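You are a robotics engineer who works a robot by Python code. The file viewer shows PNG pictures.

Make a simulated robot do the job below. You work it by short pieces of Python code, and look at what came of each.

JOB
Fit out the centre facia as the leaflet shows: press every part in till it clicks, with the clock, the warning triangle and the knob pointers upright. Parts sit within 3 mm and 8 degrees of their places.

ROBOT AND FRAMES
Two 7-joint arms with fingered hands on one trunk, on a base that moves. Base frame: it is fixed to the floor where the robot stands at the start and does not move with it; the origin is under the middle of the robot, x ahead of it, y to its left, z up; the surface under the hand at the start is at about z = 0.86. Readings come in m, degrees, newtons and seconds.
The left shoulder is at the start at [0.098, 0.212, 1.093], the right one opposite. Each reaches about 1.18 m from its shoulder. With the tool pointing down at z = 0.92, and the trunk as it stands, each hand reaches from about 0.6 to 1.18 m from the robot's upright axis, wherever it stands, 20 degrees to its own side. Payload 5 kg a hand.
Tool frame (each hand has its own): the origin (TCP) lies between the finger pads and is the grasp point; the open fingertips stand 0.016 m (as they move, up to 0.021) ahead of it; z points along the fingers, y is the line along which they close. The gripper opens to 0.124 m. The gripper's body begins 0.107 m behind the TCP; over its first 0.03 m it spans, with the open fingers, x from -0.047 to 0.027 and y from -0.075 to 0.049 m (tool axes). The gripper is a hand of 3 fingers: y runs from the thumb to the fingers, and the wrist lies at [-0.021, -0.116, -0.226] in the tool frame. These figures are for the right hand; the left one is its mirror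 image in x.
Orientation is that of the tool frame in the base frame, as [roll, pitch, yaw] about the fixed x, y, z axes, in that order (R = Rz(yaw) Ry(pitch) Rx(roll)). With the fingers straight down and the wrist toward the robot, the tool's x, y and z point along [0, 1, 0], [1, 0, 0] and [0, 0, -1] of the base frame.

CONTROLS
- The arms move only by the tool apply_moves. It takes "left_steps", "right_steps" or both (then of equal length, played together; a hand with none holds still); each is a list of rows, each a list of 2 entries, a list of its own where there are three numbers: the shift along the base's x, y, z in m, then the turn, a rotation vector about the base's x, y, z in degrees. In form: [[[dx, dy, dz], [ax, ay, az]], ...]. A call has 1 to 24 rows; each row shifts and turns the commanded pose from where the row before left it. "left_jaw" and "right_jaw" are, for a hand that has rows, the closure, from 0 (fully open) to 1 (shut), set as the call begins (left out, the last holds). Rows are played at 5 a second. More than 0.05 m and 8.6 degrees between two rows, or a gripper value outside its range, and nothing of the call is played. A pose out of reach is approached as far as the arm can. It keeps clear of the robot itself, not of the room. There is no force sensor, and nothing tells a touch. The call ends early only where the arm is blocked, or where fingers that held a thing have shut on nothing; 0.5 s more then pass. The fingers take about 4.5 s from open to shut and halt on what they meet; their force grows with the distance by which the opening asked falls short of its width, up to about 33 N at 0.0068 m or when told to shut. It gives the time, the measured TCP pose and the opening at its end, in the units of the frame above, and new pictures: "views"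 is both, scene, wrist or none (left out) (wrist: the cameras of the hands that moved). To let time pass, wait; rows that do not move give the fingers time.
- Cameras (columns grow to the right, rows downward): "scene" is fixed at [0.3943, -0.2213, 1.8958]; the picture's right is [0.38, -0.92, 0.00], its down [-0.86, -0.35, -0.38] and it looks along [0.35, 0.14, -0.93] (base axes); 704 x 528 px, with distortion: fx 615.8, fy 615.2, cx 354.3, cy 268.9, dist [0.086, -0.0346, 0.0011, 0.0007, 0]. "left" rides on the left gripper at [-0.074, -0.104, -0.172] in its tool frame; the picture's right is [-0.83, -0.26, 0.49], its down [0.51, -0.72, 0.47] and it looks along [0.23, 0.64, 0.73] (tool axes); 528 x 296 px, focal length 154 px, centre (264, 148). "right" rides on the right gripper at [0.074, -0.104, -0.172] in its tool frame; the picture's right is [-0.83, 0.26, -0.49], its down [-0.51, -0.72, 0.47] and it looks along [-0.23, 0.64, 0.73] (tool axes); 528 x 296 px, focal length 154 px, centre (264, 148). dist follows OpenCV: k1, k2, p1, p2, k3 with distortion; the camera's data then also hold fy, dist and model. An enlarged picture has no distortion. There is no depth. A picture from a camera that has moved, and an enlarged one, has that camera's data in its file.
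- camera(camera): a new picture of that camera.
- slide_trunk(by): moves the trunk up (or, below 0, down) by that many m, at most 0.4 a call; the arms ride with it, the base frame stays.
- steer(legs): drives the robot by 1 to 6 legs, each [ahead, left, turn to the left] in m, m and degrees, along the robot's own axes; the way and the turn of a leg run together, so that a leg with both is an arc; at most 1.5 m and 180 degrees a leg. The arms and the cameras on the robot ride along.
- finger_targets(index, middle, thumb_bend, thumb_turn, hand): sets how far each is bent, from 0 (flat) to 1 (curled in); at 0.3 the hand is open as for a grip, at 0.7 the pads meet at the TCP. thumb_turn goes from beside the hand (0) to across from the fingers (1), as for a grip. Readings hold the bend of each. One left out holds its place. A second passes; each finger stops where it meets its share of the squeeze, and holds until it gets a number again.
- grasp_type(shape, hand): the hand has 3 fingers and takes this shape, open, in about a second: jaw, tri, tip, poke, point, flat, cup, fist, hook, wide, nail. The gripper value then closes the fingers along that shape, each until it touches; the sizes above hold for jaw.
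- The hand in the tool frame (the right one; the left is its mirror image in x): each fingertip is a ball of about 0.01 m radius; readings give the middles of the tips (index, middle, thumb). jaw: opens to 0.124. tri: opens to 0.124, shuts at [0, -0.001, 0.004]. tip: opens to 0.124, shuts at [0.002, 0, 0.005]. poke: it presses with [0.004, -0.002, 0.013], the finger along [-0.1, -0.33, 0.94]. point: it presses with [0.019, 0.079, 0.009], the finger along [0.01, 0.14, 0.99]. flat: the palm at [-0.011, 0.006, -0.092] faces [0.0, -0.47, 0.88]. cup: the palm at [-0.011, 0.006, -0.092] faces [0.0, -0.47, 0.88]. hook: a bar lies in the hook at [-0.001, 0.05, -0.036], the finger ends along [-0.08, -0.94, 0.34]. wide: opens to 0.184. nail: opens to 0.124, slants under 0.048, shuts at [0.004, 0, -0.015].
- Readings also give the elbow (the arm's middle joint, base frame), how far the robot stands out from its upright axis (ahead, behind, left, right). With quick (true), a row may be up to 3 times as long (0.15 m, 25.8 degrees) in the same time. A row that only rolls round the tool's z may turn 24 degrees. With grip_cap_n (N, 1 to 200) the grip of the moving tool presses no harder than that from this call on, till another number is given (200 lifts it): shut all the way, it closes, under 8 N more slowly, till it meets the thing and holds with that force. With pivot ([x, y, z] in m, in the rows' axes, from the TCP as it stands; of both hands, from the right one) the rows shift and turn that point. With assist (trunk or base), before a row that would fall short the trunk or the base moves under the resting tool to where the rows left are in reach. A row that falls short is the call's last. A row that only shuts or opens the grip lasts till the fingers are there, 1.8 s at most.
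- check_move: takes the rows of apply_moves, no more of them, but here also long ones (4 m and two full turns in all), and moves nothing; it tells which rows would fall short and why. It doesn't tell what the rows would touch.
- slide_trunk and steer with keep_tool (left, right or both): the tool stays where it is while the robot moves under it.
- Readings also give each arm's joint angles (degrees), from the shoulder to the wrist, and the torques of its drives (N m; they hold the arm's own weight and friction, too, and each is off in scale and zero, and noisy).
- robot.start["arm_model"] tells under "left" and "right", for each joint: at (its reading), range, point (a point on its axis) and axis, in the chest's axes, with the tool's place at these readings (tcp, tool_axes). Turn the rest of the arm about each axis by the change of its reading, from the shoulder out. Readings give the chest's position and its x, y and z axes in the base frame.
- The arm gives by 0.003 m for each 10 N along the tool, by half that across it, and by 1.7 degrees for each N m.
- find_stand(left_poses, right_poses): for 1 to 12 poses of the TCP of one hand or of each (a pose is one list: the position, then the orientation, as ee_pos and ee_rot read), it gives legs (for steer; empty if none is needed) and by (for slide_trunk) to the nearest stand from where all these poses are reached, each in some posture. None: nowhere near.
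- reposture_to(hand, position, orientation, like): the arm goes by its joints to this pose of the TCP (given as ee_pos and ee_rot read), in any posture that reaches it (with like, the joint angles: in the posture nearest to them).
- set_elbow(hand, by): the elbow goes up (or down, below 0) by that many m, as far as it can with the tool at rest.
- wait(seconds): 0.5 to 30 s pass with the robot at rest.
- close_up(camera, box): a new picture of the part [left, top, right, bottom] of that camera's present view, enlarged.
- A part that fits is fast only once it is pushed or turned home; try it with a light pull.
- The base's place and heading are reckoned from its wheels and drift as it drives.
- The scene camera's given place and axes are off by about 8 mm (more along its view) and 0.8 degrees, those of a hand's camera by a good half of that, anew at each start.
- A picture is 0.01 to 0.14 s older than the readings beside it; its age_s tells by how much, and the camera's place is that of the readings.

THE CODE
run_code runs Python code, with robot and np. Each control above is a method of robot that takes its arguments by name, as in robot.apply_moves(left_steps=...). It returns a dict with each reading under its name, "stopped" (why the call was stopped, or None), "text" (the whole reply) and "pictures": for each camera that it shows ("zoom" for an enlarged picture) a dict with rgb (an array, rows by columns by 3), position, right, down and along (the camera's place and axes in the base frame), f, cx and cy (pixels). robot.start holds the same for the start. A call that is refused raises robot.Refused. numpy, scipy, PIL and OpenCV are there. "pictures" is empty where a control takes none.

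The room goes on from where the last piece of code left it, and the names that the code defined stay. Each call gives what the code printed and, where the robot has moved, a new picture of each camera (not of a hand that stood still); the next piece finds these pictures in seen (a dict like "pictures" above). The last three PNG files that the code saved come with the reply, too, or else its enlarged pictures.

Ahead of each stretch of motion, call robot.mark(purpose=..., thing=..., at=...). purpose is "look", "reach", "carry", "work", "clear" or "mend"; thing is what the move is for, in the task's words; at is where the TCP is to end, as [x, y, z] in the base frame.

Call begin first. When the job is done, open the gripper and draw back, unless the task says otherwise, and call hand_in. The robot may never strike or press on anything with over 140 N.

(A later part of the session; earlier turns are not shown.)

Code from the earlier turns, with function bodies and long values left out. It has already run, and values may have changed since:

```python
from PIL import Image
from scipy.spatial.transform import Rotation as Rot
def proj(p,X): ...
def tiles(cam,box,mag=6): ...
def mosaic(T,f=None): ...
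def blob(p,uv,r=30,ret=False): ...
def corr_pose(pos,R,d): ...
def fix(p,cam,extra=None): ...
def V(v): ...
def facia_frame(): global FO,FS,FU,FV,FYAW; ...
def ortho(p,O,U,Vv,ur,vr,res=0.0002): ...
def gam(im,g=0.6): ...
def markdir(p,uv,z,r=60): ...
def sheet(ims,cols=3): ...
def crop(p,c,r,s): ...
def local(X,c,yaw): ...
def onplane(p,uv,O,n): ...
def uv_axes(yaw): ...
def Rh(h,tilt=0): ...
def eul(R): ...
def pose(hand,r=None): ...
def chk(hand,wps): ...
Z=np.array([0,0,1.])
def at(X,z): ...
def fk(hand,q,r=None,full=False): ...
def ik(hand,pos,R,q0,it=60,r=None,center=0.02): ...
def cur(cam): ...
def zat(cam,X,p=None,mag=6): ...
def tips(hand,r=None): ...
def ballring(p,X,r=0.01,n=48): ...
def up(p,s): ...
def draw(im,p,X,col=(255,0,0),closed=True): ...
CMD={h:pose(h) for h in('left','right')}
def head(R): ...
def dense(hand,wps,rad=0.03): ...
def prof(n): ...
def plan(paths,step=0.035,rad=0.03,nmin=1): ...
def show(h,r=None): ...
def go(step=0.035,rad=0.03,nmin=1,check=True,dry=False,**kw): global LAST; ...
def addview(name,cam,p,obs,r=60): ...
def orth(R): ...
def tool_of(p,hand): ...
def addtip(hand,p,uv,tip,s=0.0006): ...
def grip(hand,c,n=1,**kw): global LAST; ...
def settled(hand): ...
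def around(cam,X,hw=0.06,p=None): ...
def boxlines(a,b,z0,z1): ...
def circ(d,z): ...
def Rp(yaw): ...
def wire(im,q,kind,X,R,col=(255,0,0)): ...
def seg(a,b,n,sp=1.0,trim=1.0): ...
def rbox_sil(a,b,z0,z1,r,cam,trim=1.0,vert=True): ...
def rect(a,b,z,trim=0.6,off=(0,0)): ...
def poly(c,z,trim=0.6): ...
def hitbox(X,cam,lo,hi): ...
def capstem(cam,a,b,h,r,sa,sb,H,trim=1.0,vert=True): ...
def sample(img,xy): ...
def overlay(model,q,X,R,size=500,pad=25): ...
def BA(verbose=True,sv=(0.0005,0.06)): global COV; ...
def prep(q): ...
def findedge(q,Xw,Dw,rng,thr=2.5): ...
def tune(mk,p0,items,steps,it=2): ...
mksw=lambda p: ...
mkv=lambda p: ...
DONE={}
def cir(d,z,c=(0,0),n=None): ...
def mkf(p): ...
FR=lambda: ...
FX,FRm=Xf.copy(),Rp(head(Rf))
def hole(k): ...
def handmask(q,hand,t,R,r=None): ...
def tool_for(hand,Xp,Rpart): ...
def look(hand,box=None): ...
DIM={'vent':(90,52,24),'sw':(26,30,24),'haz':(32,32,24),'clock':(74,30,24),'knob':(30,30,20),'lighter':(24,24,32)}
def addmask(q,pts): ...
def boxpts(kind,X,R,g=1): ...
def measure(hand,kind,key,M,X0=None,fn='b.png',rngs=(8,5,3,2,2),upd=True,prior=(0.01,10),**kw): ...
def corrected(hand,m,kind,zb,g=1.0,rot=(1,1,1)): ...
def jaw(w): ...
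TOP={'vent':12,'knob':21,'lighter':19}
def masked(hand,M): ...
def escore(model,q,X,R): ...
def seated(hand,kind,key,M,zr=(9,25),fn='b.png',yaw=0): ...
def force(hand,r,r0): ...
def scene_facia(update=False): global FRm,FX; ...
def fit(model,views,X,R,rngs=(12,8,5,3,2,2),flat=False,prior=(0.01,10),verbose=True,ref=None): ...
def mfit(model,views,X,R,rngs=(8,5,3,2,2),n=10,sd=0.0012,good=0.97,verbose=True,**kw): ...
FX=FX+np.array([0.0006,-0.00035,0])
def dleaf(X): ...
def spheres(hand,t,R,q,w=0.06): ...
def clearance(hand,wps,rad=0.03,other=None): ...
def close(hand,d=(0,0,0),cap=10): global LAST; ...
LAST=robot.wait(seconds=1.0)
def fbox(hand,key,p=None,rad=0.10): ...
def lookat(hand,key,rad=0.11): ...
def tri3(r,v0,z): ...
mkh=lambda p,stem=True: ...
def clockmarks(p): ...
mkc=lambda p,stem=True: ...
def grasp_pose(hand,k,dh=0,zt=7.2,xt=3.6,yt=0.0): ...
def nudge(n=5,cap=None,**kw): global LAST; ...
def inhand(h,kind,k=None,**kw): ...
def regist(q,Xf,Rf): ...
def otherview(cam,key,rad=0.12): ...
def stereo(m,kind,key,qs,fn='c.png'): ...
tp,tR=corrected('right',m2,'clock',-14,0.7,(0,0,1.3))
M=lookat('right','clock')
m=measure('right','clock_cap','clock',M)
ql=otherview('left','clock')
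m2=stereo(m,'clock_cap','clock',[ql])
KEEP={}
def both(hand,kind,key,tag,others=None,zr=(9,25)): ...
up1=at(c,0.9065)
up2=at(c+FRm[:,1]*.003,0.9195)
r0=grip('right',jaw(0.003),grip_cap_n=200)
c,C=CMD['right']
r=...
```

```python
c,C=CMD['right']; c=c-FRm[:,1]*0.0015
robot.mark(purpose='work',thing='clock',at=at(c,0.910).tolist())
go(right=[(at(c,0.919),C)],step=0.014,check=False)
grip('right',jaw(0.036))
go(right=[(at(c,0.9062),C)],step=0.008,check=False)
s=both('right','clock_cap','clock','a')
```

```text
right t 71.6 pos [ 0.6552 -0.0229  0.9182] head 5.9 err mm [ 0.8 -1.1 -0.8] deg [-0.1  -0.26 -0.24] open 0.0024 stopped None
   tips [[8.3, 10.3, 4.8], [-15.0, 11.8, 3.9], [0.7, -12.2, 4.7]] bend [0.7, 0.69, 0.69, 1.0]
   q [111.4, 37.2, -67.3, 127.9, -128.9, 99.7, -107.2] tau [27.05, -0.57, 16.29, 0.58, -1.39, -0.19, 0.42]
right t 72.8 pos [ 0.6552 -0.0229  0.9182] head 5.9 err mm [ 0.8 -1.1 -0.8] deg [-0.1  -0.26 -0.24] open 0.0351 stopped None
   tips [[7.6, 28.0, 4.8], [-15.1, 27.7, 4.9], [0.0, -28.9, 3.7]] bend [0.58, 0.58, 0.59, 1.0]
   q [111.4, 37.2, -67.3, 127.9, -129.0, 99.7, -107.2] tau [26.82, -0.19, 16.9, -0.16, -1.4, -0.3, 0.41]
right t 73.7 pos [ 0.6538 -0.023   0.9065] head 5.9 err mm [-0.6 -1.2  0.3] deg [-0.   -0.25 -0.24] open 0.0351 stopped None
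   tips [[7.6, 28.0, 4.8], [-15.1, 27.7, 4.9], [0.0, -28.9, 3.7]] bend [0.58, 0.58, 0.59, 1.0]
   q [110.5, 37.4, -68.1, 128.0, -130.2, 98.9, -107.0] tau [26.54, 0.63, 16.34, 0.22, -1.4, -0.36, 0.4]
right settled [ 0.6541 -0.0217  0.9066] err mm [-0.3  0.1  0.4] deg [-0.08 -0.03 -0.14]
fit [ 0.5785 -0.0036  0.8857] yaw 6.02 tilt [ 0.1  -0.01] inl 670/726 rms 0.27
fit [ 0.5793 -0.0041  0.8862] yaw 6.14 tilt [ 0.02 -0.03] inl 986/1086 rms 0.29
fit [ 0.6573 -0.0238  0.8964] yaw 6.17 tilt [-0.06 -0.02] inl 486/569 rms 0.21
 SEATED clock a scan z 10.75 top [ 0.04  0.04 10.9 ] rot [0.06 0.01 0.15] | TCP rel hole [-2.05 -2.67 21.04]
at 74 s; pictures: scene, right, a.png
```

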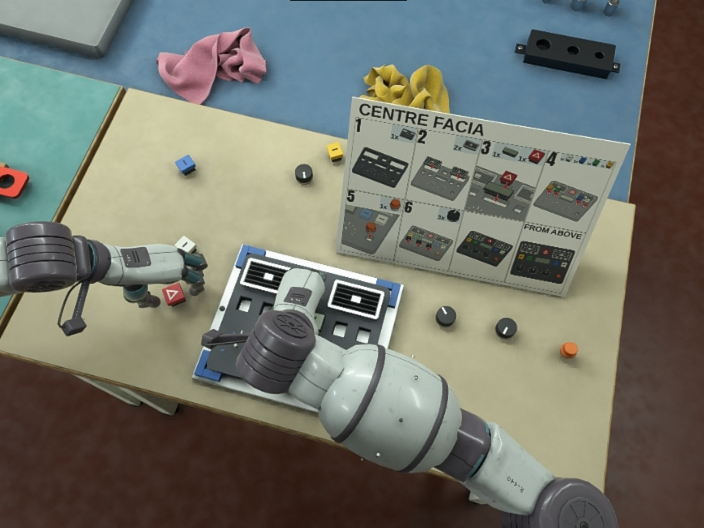

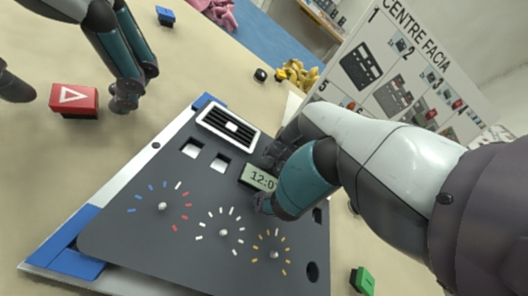

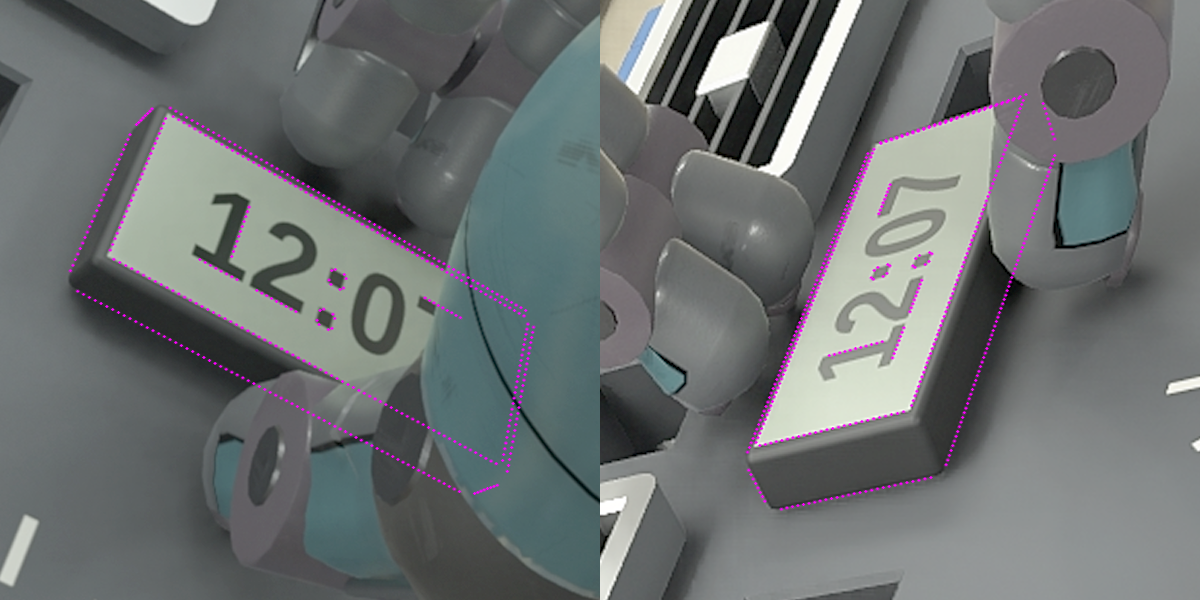

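```python
robot.mark(purpose='work',thing='clock',at=at(c,0.909).tolist())
r1=nudge(right=(0,0.3,1.4),right_jaw=1,cap=9,n=5); force('right',r1,r0)
s=both('right','clock_cap','clock','a')
c,C=CMD['right']
r=go(right=[(c+Z*0.0035,C)],nmin=3,check=False); force('right',r,r0)
s=both('right','clock_cap','clock','b')
```

```text
right t 75.0 pos [ 0.6542 -0.021   0.9044] head 6.0 err mm [-0.5  0.8 -0.4] deg [-0.11 -0.16 -0.14] open 0.0249 stopped None
   tips [[7.8, 22.0, 5.3], [-15.4, 22.4, 5.7], [0.3, -24.0, 3.7]] bend [0.63, 0.62, 0.62, 1.0]
   q [110.4, 37.3, -68.2, 127.9, -130.3, 98.8, -107.0] tau [26.3, 0.67, 16.1, -0.09, -1.42, -0.19, 0.39]
   force on world N [ 0.8 -0.5 -1.2]
right settled [ 0.6541 -0.0206  0.9049] err mm [-0.6  1.2  0.1] deg [-0.06  0.03 -0.1 ]
fit [ 0.578  -0.003   0.8853] yaw 6.03 tilt [ 0.09 -0.05] inl 670/734 rms 0.27
fit [ 0.5793 -0.0041  0.8863] yaw 6.14 tilt [ 0.03 -0.03] inl 1003/1120 rms 0.29
fit [ 0.6573 -0.0238  0.8964] yaw 6.14 tilt [-0.02 -0.04] inl 445/537 rms 0.21
 SEATED clock a scan z 10.75 top [ 0.05  0.04 10.89] rot [0.02 0.04 0.12] | TCP rel hole [-2.54 -2.25 19.73]
right t 75.7 pos [ 0.6551 -0.0218  0.9049] head 6.0 err mm [ 0.4 -0.  -3.4] deg [-0.11 -0.16 -0.14] open 0.0248 stopped None
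   tips [[7.8, 22.0, 5.3], [-15.4, 22.4, 5.7], [0.3, -24.0, 3.7]] bend [0.63, 0.62, 0.62, 1.0]
   q [110.5, 37.3, -68.1, 127.8, -130.1, 98.9, -107.1] tau [28.34, 0.0, 17.97, -0.01, -2.0, -0.42, 0.51]
   force on world N [ 1.5 -0.2  2.4]
right settled [ 0.6551 -0.0207  0.9049] err mm [ 0.4  1.1 -3.4] deg [-0.08  0.   -0.04]
fit [ 0.579  -0.0031  0.8847] yaw 6.04 tilt [-0.01 -0.06] inl 679/741 rms 0.28
fit [ 0.5802 -0.004   0.8862] yaw 6.12 tilt [ 0.01 -0.04] inl 1010/1178 rms 0.28
fit [ 0.6573 -0.0238  0.8964] yaw 6.12 tilt [-0.   -0.01] inl 451/543 rms 0.21
 SEATED clock b scan z 10.75 top [ 0.04  0.02 10.91] rot [0.   0.01 0.1 ] | TCP rel hole [-2.52 -2.14 20.22]
at 76 s; pictures: scene, right, a.png, b.png
```

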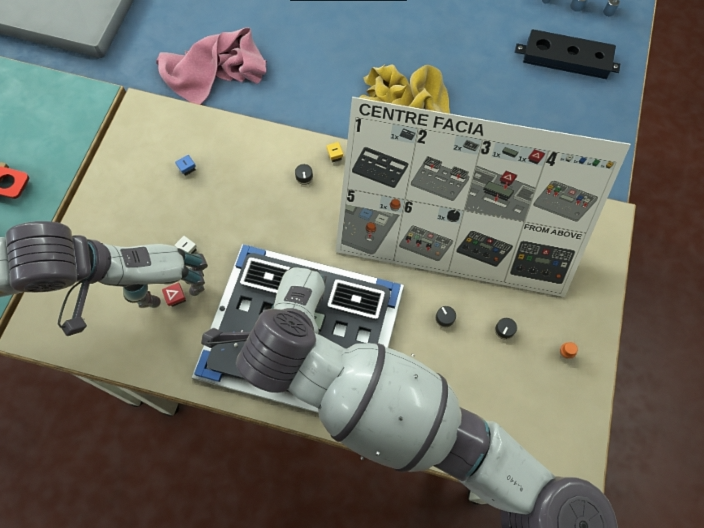

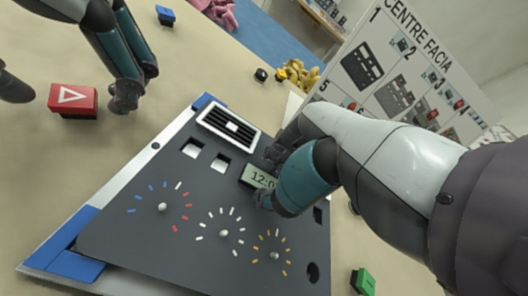

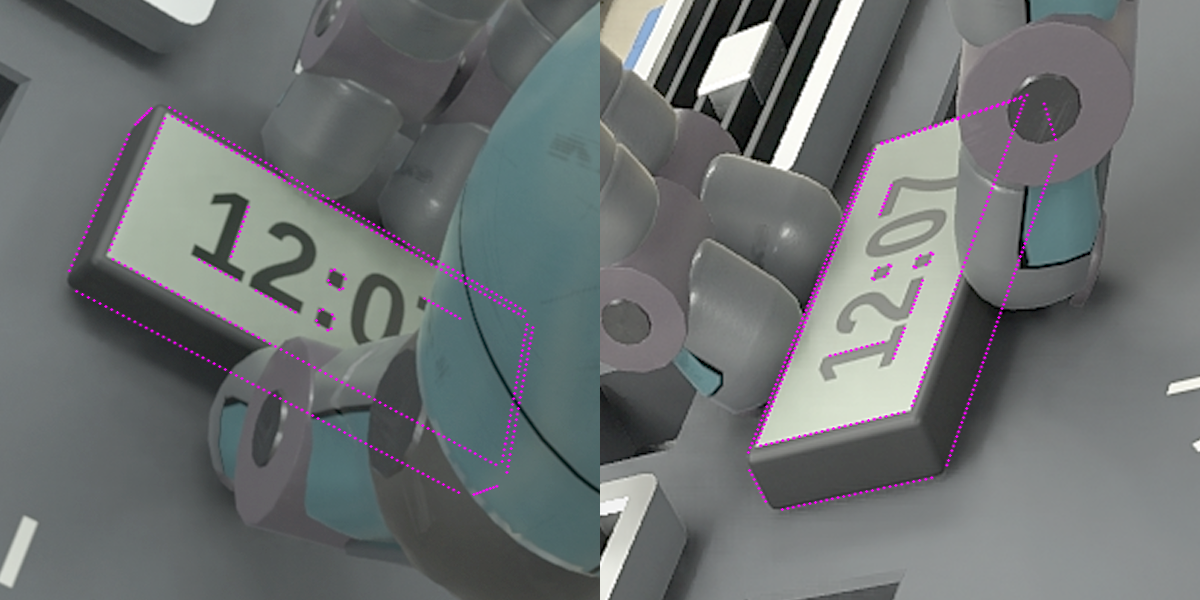

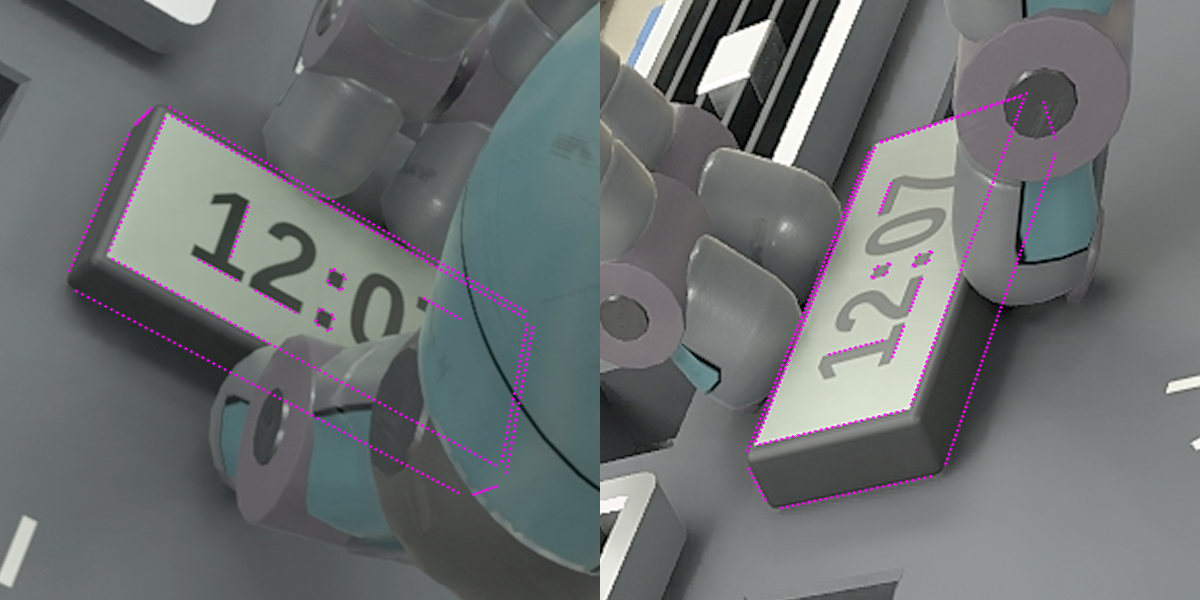

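```python
c,C=CMD['right']
robot.mark(purpose='work',thing='clock',at=(c+Z*.003).tolist())
r=go(right=[(c+Z*0.0035,C)],nmin=3,check=False); force('right',r,r0)
s=both('right','clock_cap','clock','b')
```

```text
right t 76.8 pos [ 0.6549 -0.0231  0.9115] head 5.9 err mm [ 0.2 -1.3 -0.3] deg [-0.   -0.25 -0.24] open 0.0215 stopped None
   tips [[7.2, 17.3, 3.8], [-15.2, 19.2, 3.9], [1.2, -14.8, 2.1]] bend [0.66, 0.65, 0.64, 1.0]
   q [110.9, 37.2, -67.8, 127.8, -129.7, 99.2, -107.1] tau [26.49, -0.7, 15.57, 0.31, -1.02, -0.02, 0.46]
   force on world N [-0.9 -0.4 -1.2]
right settled [ 0.6547 -0.0215  0.9116] err mm [-0.   0.3 -0.2] deg [-0.09 -0.04 -0.18]
fit [ 0.5789 -0.0037  0.8853] yaw 5.98 tilt [0.09 0.01] inl 707/758 rms 0.27
fit [ 0.5801 -0.0039  0.8862] yaw 6.12 tilt [ 0.02 -0.03] inl 1073/1196 rms 0.28
fit [ 0.6573 -0.0238  0.8965] yaw 6.13 tilt [-0.06  0.04] inl 442/507 rms 0.24
 SEATED clock b scan z 11.0 top [ 0.05  0.02 10.92] rot [ 0.06 -0.04  0.12] | TCP rel hole [-2.4  -2.49 26.4 ]
at 77 s; pictures: scene, right, b.png
```

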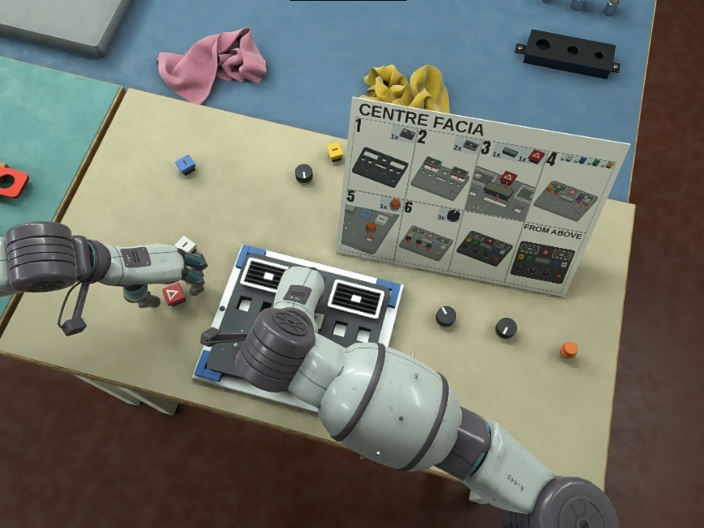

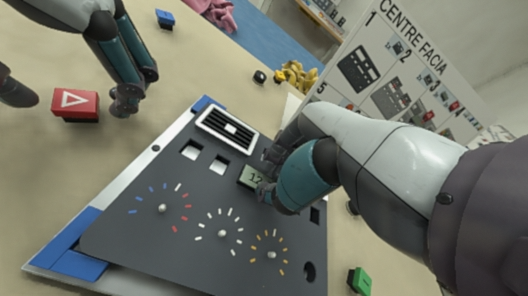

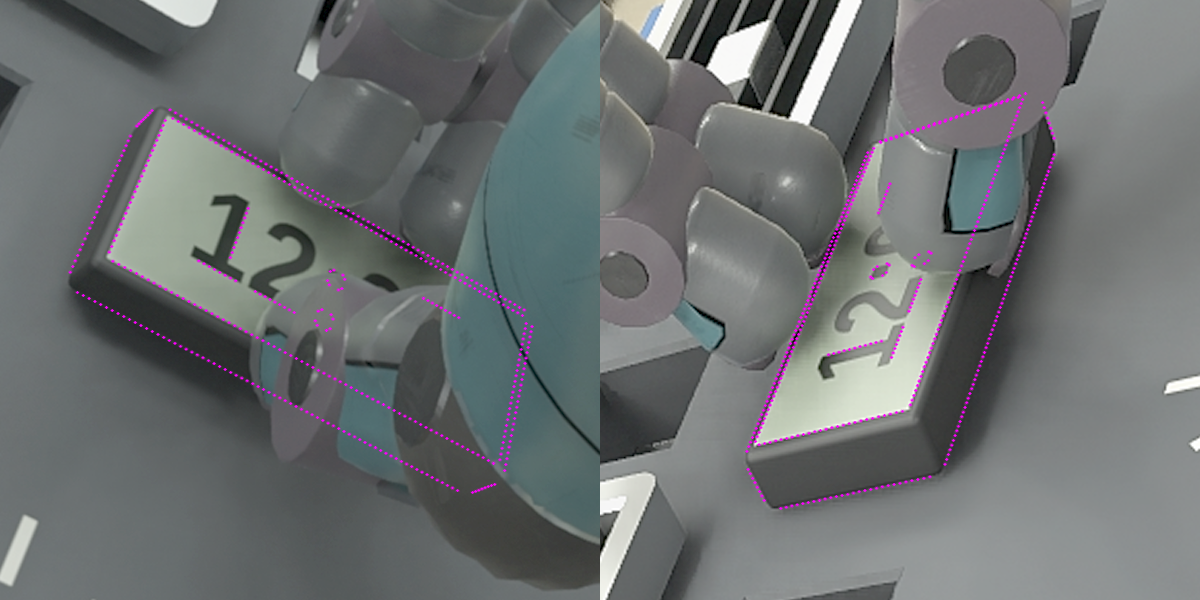

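```python
DONE['clock']='clock'
c,C=CMD['right']; Rg=Rh(6.1); G=hole('ventR')+Z*0.0192+Rg[:,0]*0.002-Rg[:,1]*0.0015
robot.mark(purpose='reach',thing='air vent',at=G.tolist())
r0=go(right=[(at(c,0.932),C),(at(G,0.932),Rg),(at(G,0.919),Rg)],step=0.02,rad=0.012,right_jaw=jaw(0.058))
print(LAST['right_opening']); assert LAST['right_opening']>0.054
cl,CL=CMD['left']
r0=go(right=[(G,Rg)],left=[(cl+Z*0.0013,CL)],step=0.008)
s=both('right','vent_cap','ventR','a',others=[])
m=inhand('left','haz','haz')
```

```text
right t 79.1 pos [ 0.7203 -0.0955  0.9182] head 6.0 err mm [ 0.7  0.1 -0.8] deg [ 0.11 -0.09 -0.1 ] open 0.0565 stopped None
   tips [[8.2, 38.7, 5.6], [-15.0, 38.6, 4.5], [-1.0, -40.1, 3.7]] bend [0.51, 0.51, 0.52, 1.0]
   q [110.5, 44.4, -65.1, 120.8, -126.3, 91.2, -118.1] tau [27.42, 2.51, 17.39, 0.37, -1.36, -0.46, 0.45]
0.0565
left t 79.8 pos [0.6164 0.2054 0.8926] head -43.9 err mm [-2.  1.  1.] deg [-0.14 -0.    0.01] open 0.0472 stopped None
   tips [[-9.7, 34.0, 4.8], [16.2, 33.7, 5.0], [-0.1, -34.6, 3.2]] bend [0.54, 0.54, 0.56, 1.0]
   q [113.4, 71.0, -72.6, 129.3, -98.8, 61.0, -164.3] tau [22.11, 3.94, 10.44, 1.74, 0.04, -0.84, 0.15]
right t 79.8 pos [ 0.7194 -0.096   0.9051] head 6.0 err mm [-0.2 -0.4  0.4] deg [ 0.01 -0.1  -0.1 ] open 0.0565 stopped None
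   tips [[8.2, 38.7, 5.6], [-15.0, 38.6, 4.5], [-1.0, -40.1, 3.7]] bend [0.51, 0.51, 0.52, 1.0]
   q [109.4, 44.6, -65.7, 120.9, -127.6, 90.3, -117.9] tau [26.79, 2.64, 16.78, 0.45, -1.14, -0.3, 0.36]
right settled [ 0.7204 -0.0952  0.9025] err mm [ 0.8  0.3 -2.2] deg [ 0.08  0.04 -0.14]
fit [ 0.5799 -0.0034  0.8844] yaw 5.92 tilt [ 0.2  -0.12] inl 455/467 rms 0.17
fit [ 0.7212 -0.0974  0.8969] yaw 6.04 tilt [-0.49  0.06] inl 298/299 rms 0.17
 SEATED ventR a scan z 11.25 top [-0.02 -0.07 11.34] rot [ 0.48 -0.11  0.02] | TCP rel hole [-2.24 -1.83 18.89]
left settled [0.6176 0.2054 0.891 ] err mm [-0.7  1.1 -0.6] deg [-0.09  0.02 -0.07]
fit [0.6199 0.2077 0.8822] yaw -43.87 tilt [-0.03 -0.2 ] inl 221/228 rms 0.21
 in tool [3.22 0.06 8.8 ] slip [ 0.12 -1.05  1.48]
at 80 s; pictures: scene, right, a.png, left.png
```

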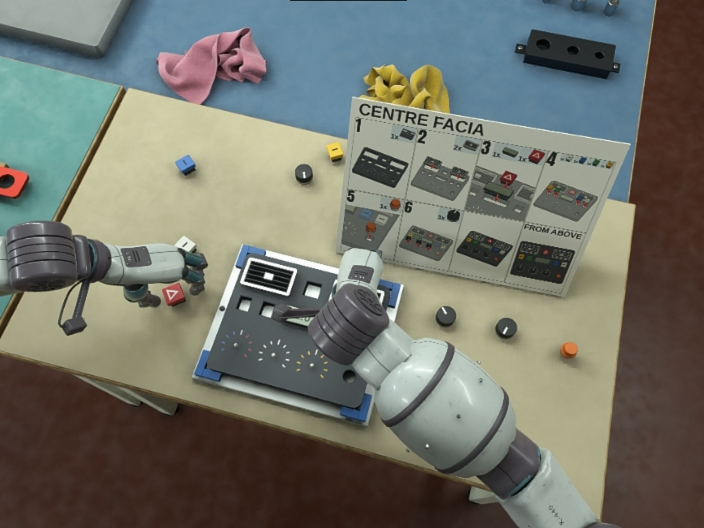

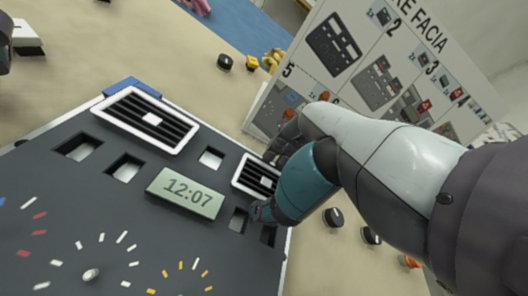

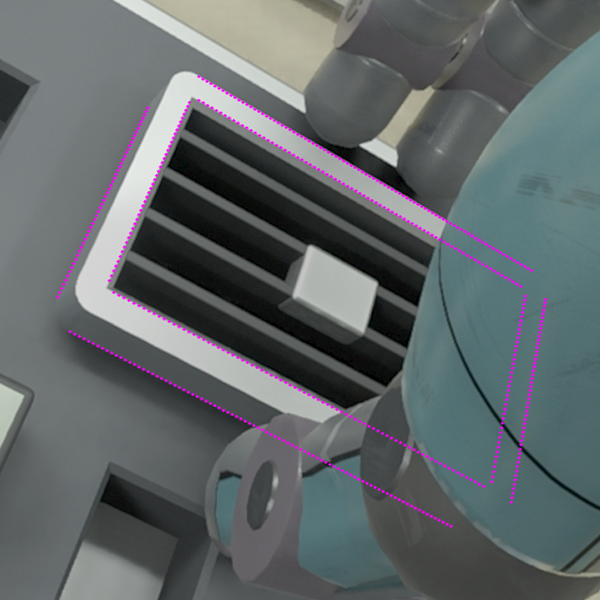

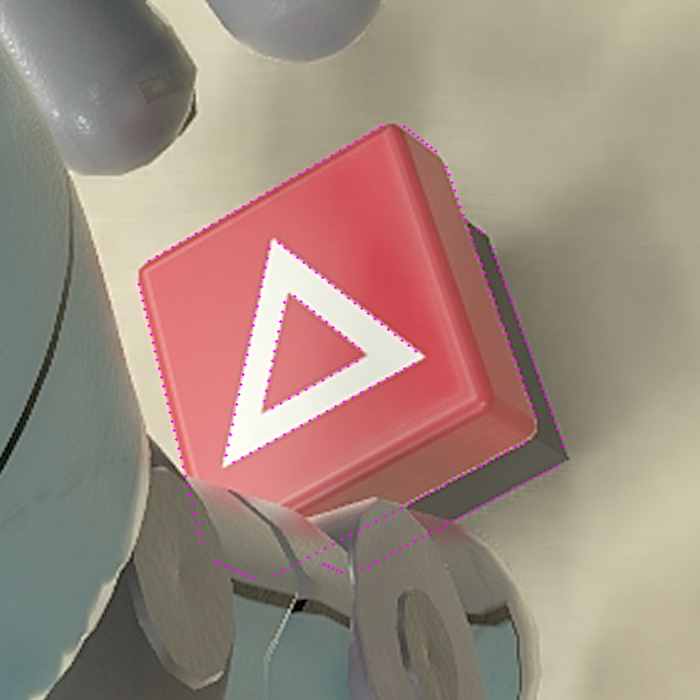

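```python
robot.mark(purpose='reach',thing='warning triangle button (left hand), air vent (right hand)',at=CMD['left'][0].tolist())
r1=nudge(left=(0,-1.3,0),right=(0,0,0),left_jaw=1,right_jaw=1,cap=9,n=6); force('right',r1,r0)
m=inhand('left','haz')
s=both('right','vent_cap','ventR','a',others=[])
```

```text
left t 81.4 pos [0.6148 0.2063 0.8917] head -43.9 err mm [-2.6  1.   0.1] deg [-0.14 -0.    0.01] open 0.0256 stopped None
   tips [[-8.9, 19.7, 4.6], [14.7, 21.4, 4.3], [0.2, -25.7, 3.1]] bend [0.63, 0.62, 0.6, 1.0]
   q [113.4, 71.2, -72.5, 129.4, -98.6, 61.0, -164.4] tau [21.43, 4.79, 10.19, 1.0, -0.09, -0.76, 0.11]
right t 81.4 pos [ 0.7193 -0.0953  0.9043] head 6.0 err mm [-0.3  0.3 -0.4] deg [ 0.12 -0.19 -0.1 ] open 0.0481 stopped None
   tips [[8.7, 33.7, 5.2], [-15.3, 34.3, 3.6], [0.1, -35.2, 3.2]] bend [0.55, 0.55, 0.54, 1.0]
   q [109.3, 44.7, -65.7, 121.0, -127.6, 90.2, -117.8] tau [27.45, 1.82, 17.55, 0.13, -1.48, -0.59, 0.45]
   force on world N [1.4 0.8 0.8]
left settled [0.6161 0.2061 0.8922] err mm [-1.4  0.8  0.6] deg [-0.05  0.19 -0.15]
fit [0.6186 0.2083 0.8826] yaw -45.52 tilt [ 0.15 -0.37] inl 169/188 rms 0.22
 in tool [3.38 0.26 9.54] slip [0.16 0.2  0.74]
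right settled [ 0.719  -0.095   0.9043] err mm [-0.7  0.6 -0.4] deg [ 0.08 -0.04 -0.1 ]
fit [ 0.5792 -0.0033  0.8857] yaw 5.95 tilt [ 0.16 -0.06] inl 464/472 rms 0.17
fit [ 0.7212 -0.0974  0.8969] yaw 6.03 tilt [-0.4   0.02] inl 271/274 rms 0.17
 SEATED ventR a scan z 11.25 top [-0.03 -0.07 11.32] rot [ 0.4  -0.06  0.01] | TCP rel hole [-2.38 -2.54 19.06]
at 81 s; pictures: scene, right, left, left.png, a.png
```

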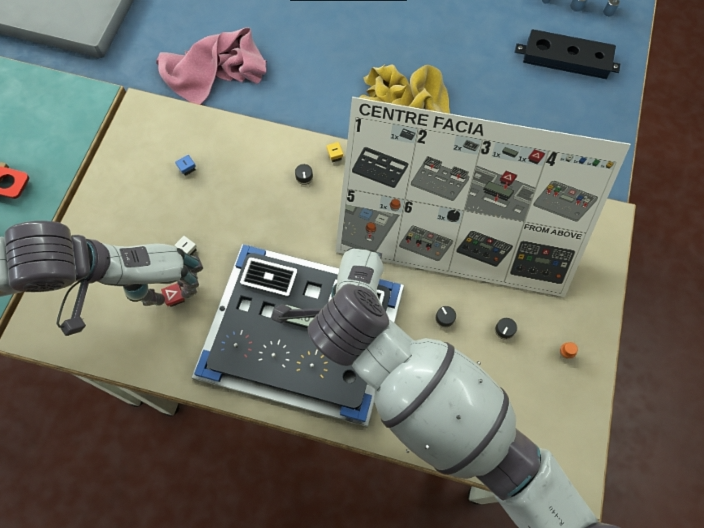

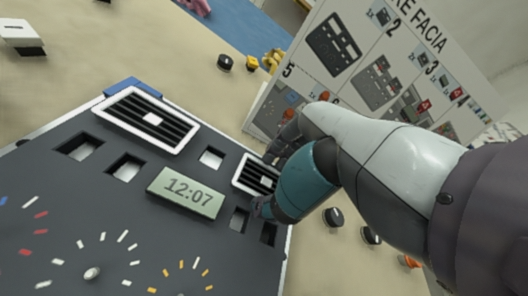

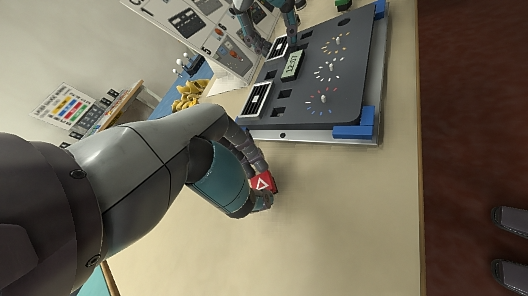

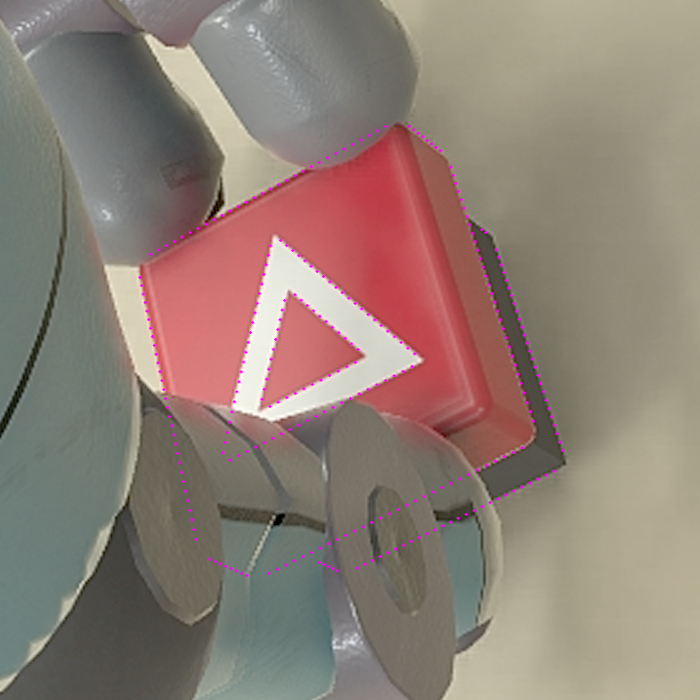

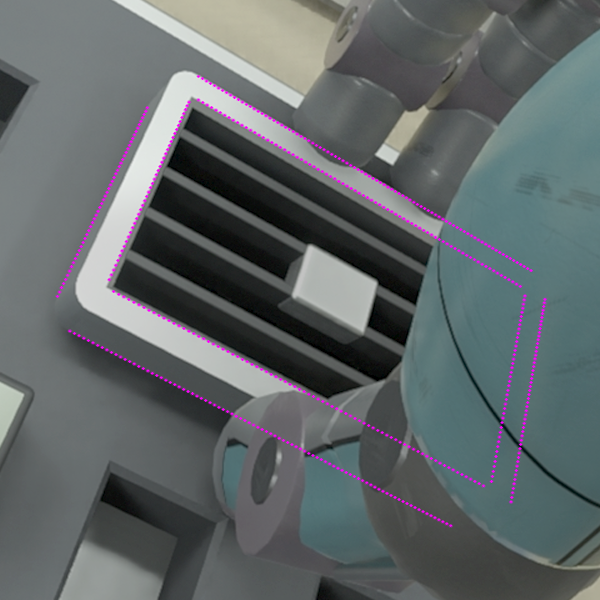

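```python
c,C=CMD['right']; cl,CL=CMD['left']
robot.mark(purpose='work',thing='air vent',at=(c+Z*.003).tolist())
r=go(right=[(c+Z*0.003,C)],left=[(cl+Z*0.006,CL)],nmin=3,check=False); force('right',r,r0)
s=both('right','vent_cap','ventR','a',others=[])
m=inhand('left','haz')
```

```text
left t 82.4 pos [0.616  0.2056 0.8991] head -43.9 err mm [-1.4  0.3  1.5] deg [-0.07  0.07  0.01] open 0.0245 stopped None
   tips [[-9.7, 20.1, 5.8], [14.7, 21.4, 4.3], [0.2, -25.7, 3.1]] bend [0.63, 0.62, 0.6, 1.0]
   q [113.8, 70.9, -72.1, 129.2, -98.2, 61.6, -164.3] tau [22.11, 4.16, 10.68, 1.18, 0.06, -0.81, 0.24]
right t 82.4 pos [ 0.72   -0.0955  0.9048] head 6.0 err mm [ 0.4  0.1 -2.9] deg [-0.   0.  -0.1] open 0.048 stopped None
   tips [[8.7, 33.7, 5.2], [-15.3, 34.3, 3.6], [0.1, -35.2, 3.2]] bend [0.55, 0.55, 0.55, 1.0]
   q [109.5, 44.6, -65.7, 120.9, -127.4, 90.4, -117.9] tau [29.86, 0.9, 19.83, -0.03, -2.16, -1.16, 0.53]
   force on world N [3.2 1.8 4.3]
right settled [ 0.7199 -0.0958  0.9048] err mm [ 0.3 -0.2 -2.9] deg [ 0.03  0.03 -0.14]
fit [ 0.5799 -0.0041  0.8853] yaw 5.91 tilt [ 0.05 -0.01] inl 462/471 rms 0.18
fit [ 0.7212 -0.0974  0.8969] yaw 6.02 tilt [-0.42  0.03] inl 269/275 rms 0.17
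 SEATED ventR a scan z 11.25 top [-0.03 -0.07 11.32] rot [ 0.42 -0.08  0.01] | TCP rel hole [-2.43 -2.24 19.64]
left settled [0.6163 0.2051 0.8976] err mm [-1.1 -0.2 -0. ] deg [-0.07  0.19  0.  ]
fit [0.6186 0.2074 0.8877] yaw -45.79 tilt [-0.45 -1.24] inl 173/181 rms 0.26
 in tool [3.31 0.01 9.94] slip [-0.07 -0.25  0.4 ]
at 82 s; pictures: scene, left, a.png, left.png
```

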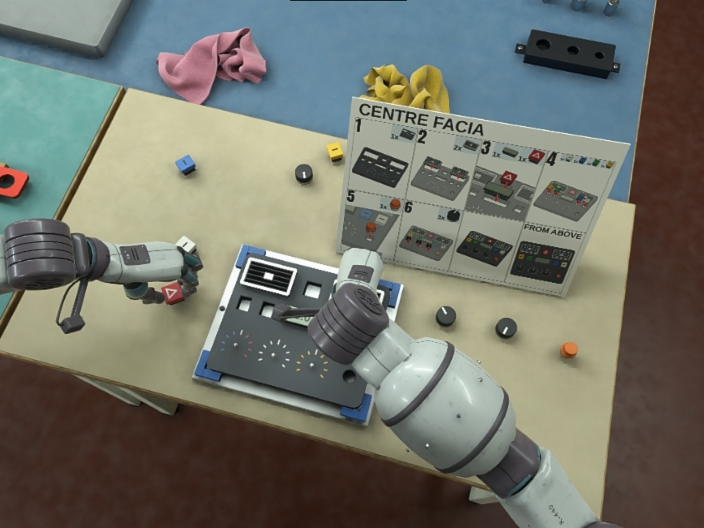

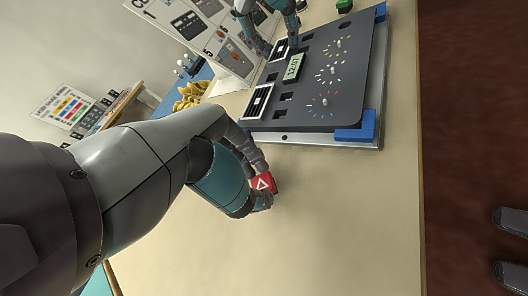

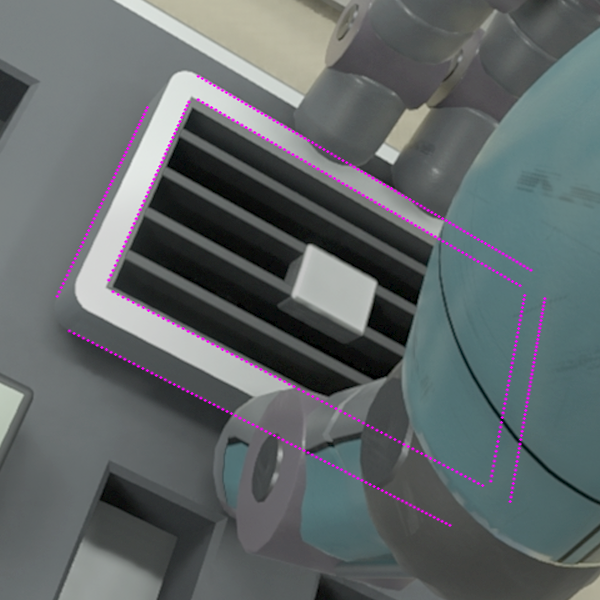

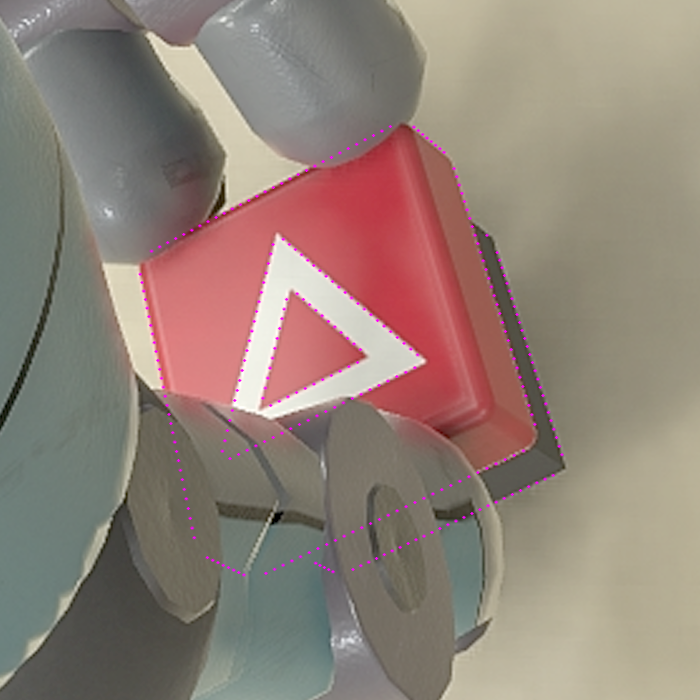

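```python
c,C=CMD['right']; W=np.array([0.64,-0.41,0.97])
robot.mark(purpose='clear',thing='air vent',at=W.tolist())
grip('right',jaw(0.056))
wps=[(at(c,0.95),C),(W,Rh(14))]; cl=clearance('right',wps)
go(right=wps)
m=inhand('left','haz')
```

```text
right t 83.8 pos [ 0.72   -0.0945  0.9074] head 6.0 err mm [ 0.4  1.1 -0.3] deg [ 0.02 -0.2  -0.1 ] open 0.0568 stopped None
   tips [[8.1, 38.7, 4.9], [-15.2, 38.6, 3.6], [0.8, -38.2, 2.5]] bend [0.52, 0.52, 0.52, 1.0]
   q [109.6, 44.5, -65.6, 120.8, -127.3, 90.5, -117.9] tau [27.08, 1.98, 17.21, 0.81, -1.22, -0.44, 0.39]
clearance leaflet (np.float64(0.046), 0, 0) other arm (np.float64(0.178), (9, 5), 0) end q [ 112.   86.  -61.  122.  -98.   69. -156.] e 0.0000
right t 86.8 pos [ 0.6404 -0.4071  0.9691] head 13.7 err mm [ 0.4  2.9 -0.9] deg [ 0.07 -0.29 -0.3 ] open 0.0574 stopped None
   tips [[8.1, 38.7, 4.9], [-15.2, 38.6, 3.6], [-0.8, -40.0, 3.3]] bend [0.52, 0.52, 0.52, 1.0]
   q [102.0, 85.2, -51.4, 122.2, -98.5, 69.2, -155.8] tau [16.0, 15.17, 17.7, -1.68, -0.57, -0.83, 0.46]
left settled [0.6163 0.2051 0.8974] err mm [-1.1 -0.2 -0.2] deg [-0.1   0.19  0.  ]
fit [0.6183 0.2077 0.8875] yaw -44.95 tilt [-1.   -0.85] inl 169/183 rms 0.21
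 in tool [ 3.25 -0.37  9.9 ] slip [-0.05 -0.38 -0.04]
at 87 s; pictures: scene, right, left.png
```

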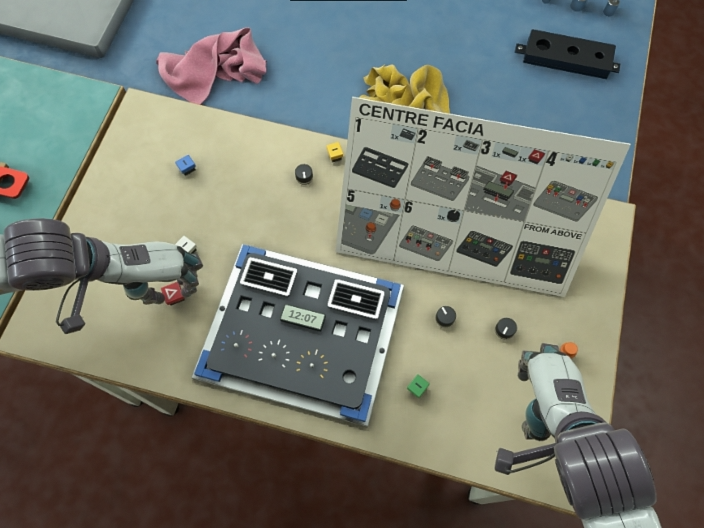

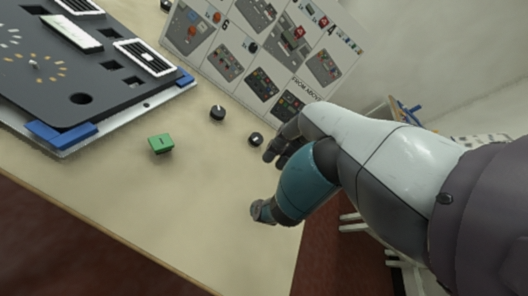

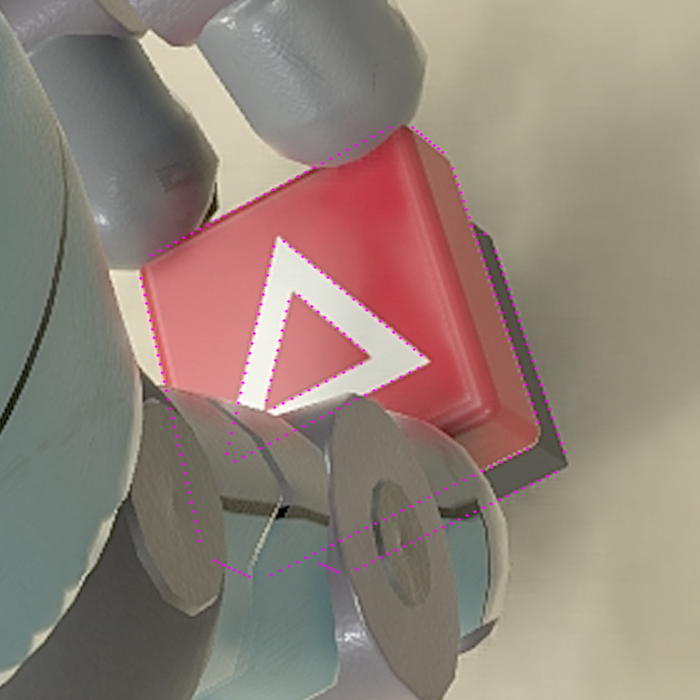

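```python
for k in('sw','haz','clock'): TOP[k]=11
Ms=scene_facia(True)
c,C=CMD['left']
tp,tR=tool_for('left',hole('haz')+Z*0.0315,FRm)
wps=[(at(c,0.95),C),(at(tp,0.95),tR),(tp,tR)]
cl=clearance('left',wps); assert min(cl)>0.025
robot.mark(purpose='carry',thing='warning triangle button',at=tp.tolist())
go(left=wps,step=0.026,rad=0.02)
M=lookat('left','haz',0.14); m=measure('left','haz_cap','haz',M)
```

```text
fit [ 0.5787 -0.0037  0.8856] yaw 6.00 tilt [-0. -0.] inl 1638/1654 rms 0.32
 facia shift mm [-0.02  0.11  0.02] yaw -0.01
clearance leaflet (np.float64(0.052), 0, 599) other arm (np.float64(0.218), (9, 9), 578) end q [ 127.   31.  -84.  116. -123.   95.  -90.] e 0.0000
left t 90.5 pos [ 0.7118 -0.023   0.9254] head 6.8 err mm [-1.9 -2.3 -1.6] deg [ 0.1   0.12 -0.25] open 0.0232 stopped None
   tips [[-9.7, 20.1, 5.8], [15.1, 23.0, 4.9], [0.7, -26.3, 3.7]] bend [0.63, 0.62, 0.61, 1.0]
   q [122.7, 30.3, -79.0, 116.3, -125.4, 98.2, -92.7] tau [33.78, 0.87, 11.08, 0.98, -0.66, -0.22, -0.03]
left settled [ 0.7125 -0.0217  0.9251] err mm [-1.2 -1.  -1.9] deg [ 0.15  0.31 -0.22]
fit [ 0.7114 -0.0187  0.9153] yaw 5.27 tilt [ 2.39 -1.04] inl 138/152 rms 0.22
 in tool [ 3.31 -0.6   9.83] slip [ 0.05 -0.23 -0.07]
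fit [ 0.5793 -0.0022  0.8857] yaw 6.08 tilt [ 0.21 -0.04] inl 877/910 rms 0.21
 hole seen - model mm [ 0.61  1.7  -0.3 ]
 REL top [ 2.37 -2.45 30.01] bottom [ 1.85 -3.31  6.03] rot [-2.07  1.21 -0.84]
at 91 s; pictures: scene, left, b.png
```

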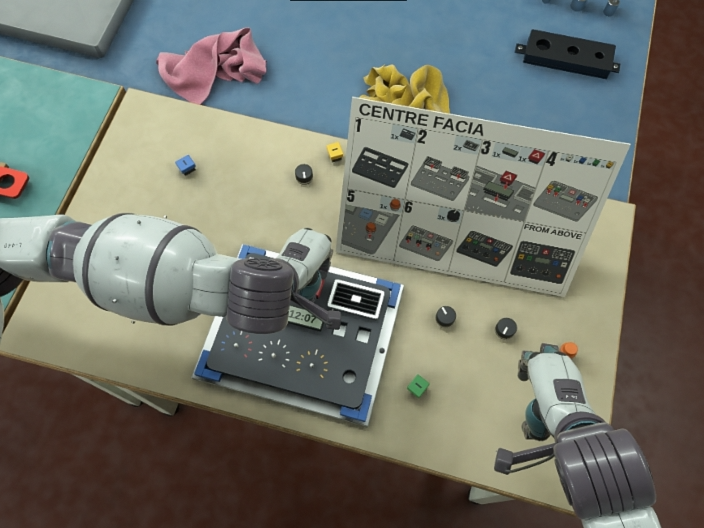

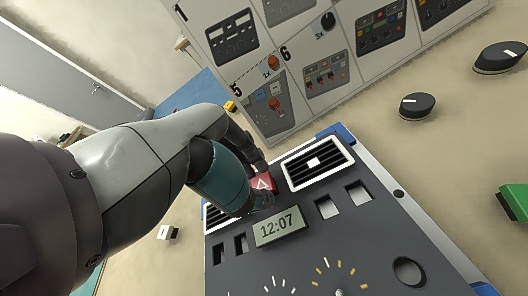

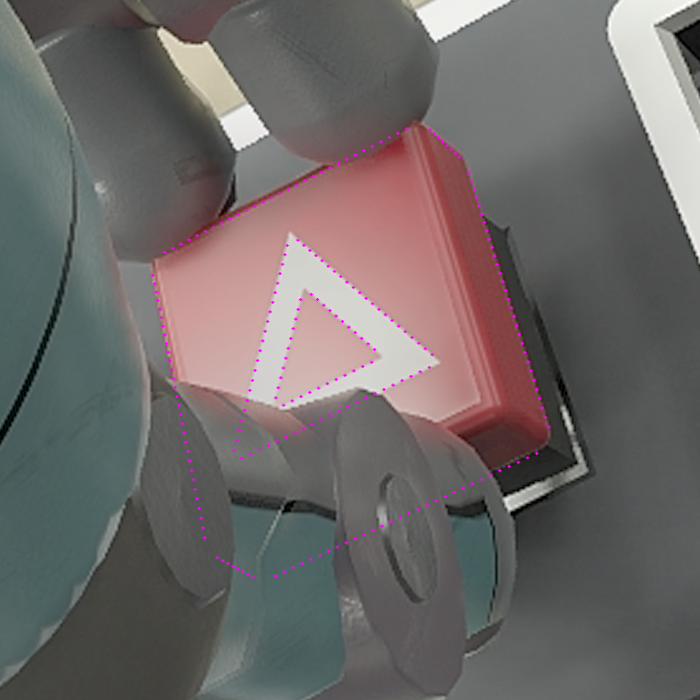

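```python
m=measure('left','haz','haz',M,rngs=(5,3,2))
qr=otherview('right','haz',0.16); m2=stereo(m,'haz','haz',[qr])
```

```text
fit [ 0.7111 -0.0189  0.9159] yaw 5.45 tilt [3.03 0.1 ] inl 162/184 rms 0.32
 in tool [ 3.09 -0.94  9.15] slip [-0.22 -0.34 -0.67]
fit [ 0.5793 -0.0022  0.8857] yaw 6.08 tilt [ 0.21 -0.04] inl 877/910 rms 0.21
 hole seen - model mm [ 0.61  1.7  -0.3 ]
 REL top [ 2.57 -2.79 30.69] bottom [ 2.5  -3.97  6.72] rot [-2.82  0.14 -0.64]
fit [ 0.5782 -0.0038  0.8852] yaw 6.04 tilt [ 0.09 -0.04] inl 780/803 rms 0.27
fit [ 0.7107 -0.0204  0.9158] yaw 4.49 tilt [-0.45  0.27] inl 340/404 rms 0.34
 STEREO top [ 2.41 -2.46 30.31] bottom [ 2.54 -2.28  6.31] rot [ 0.43 -0.31 -1.51]
at 91 s; pictures: b.png, c.png
```

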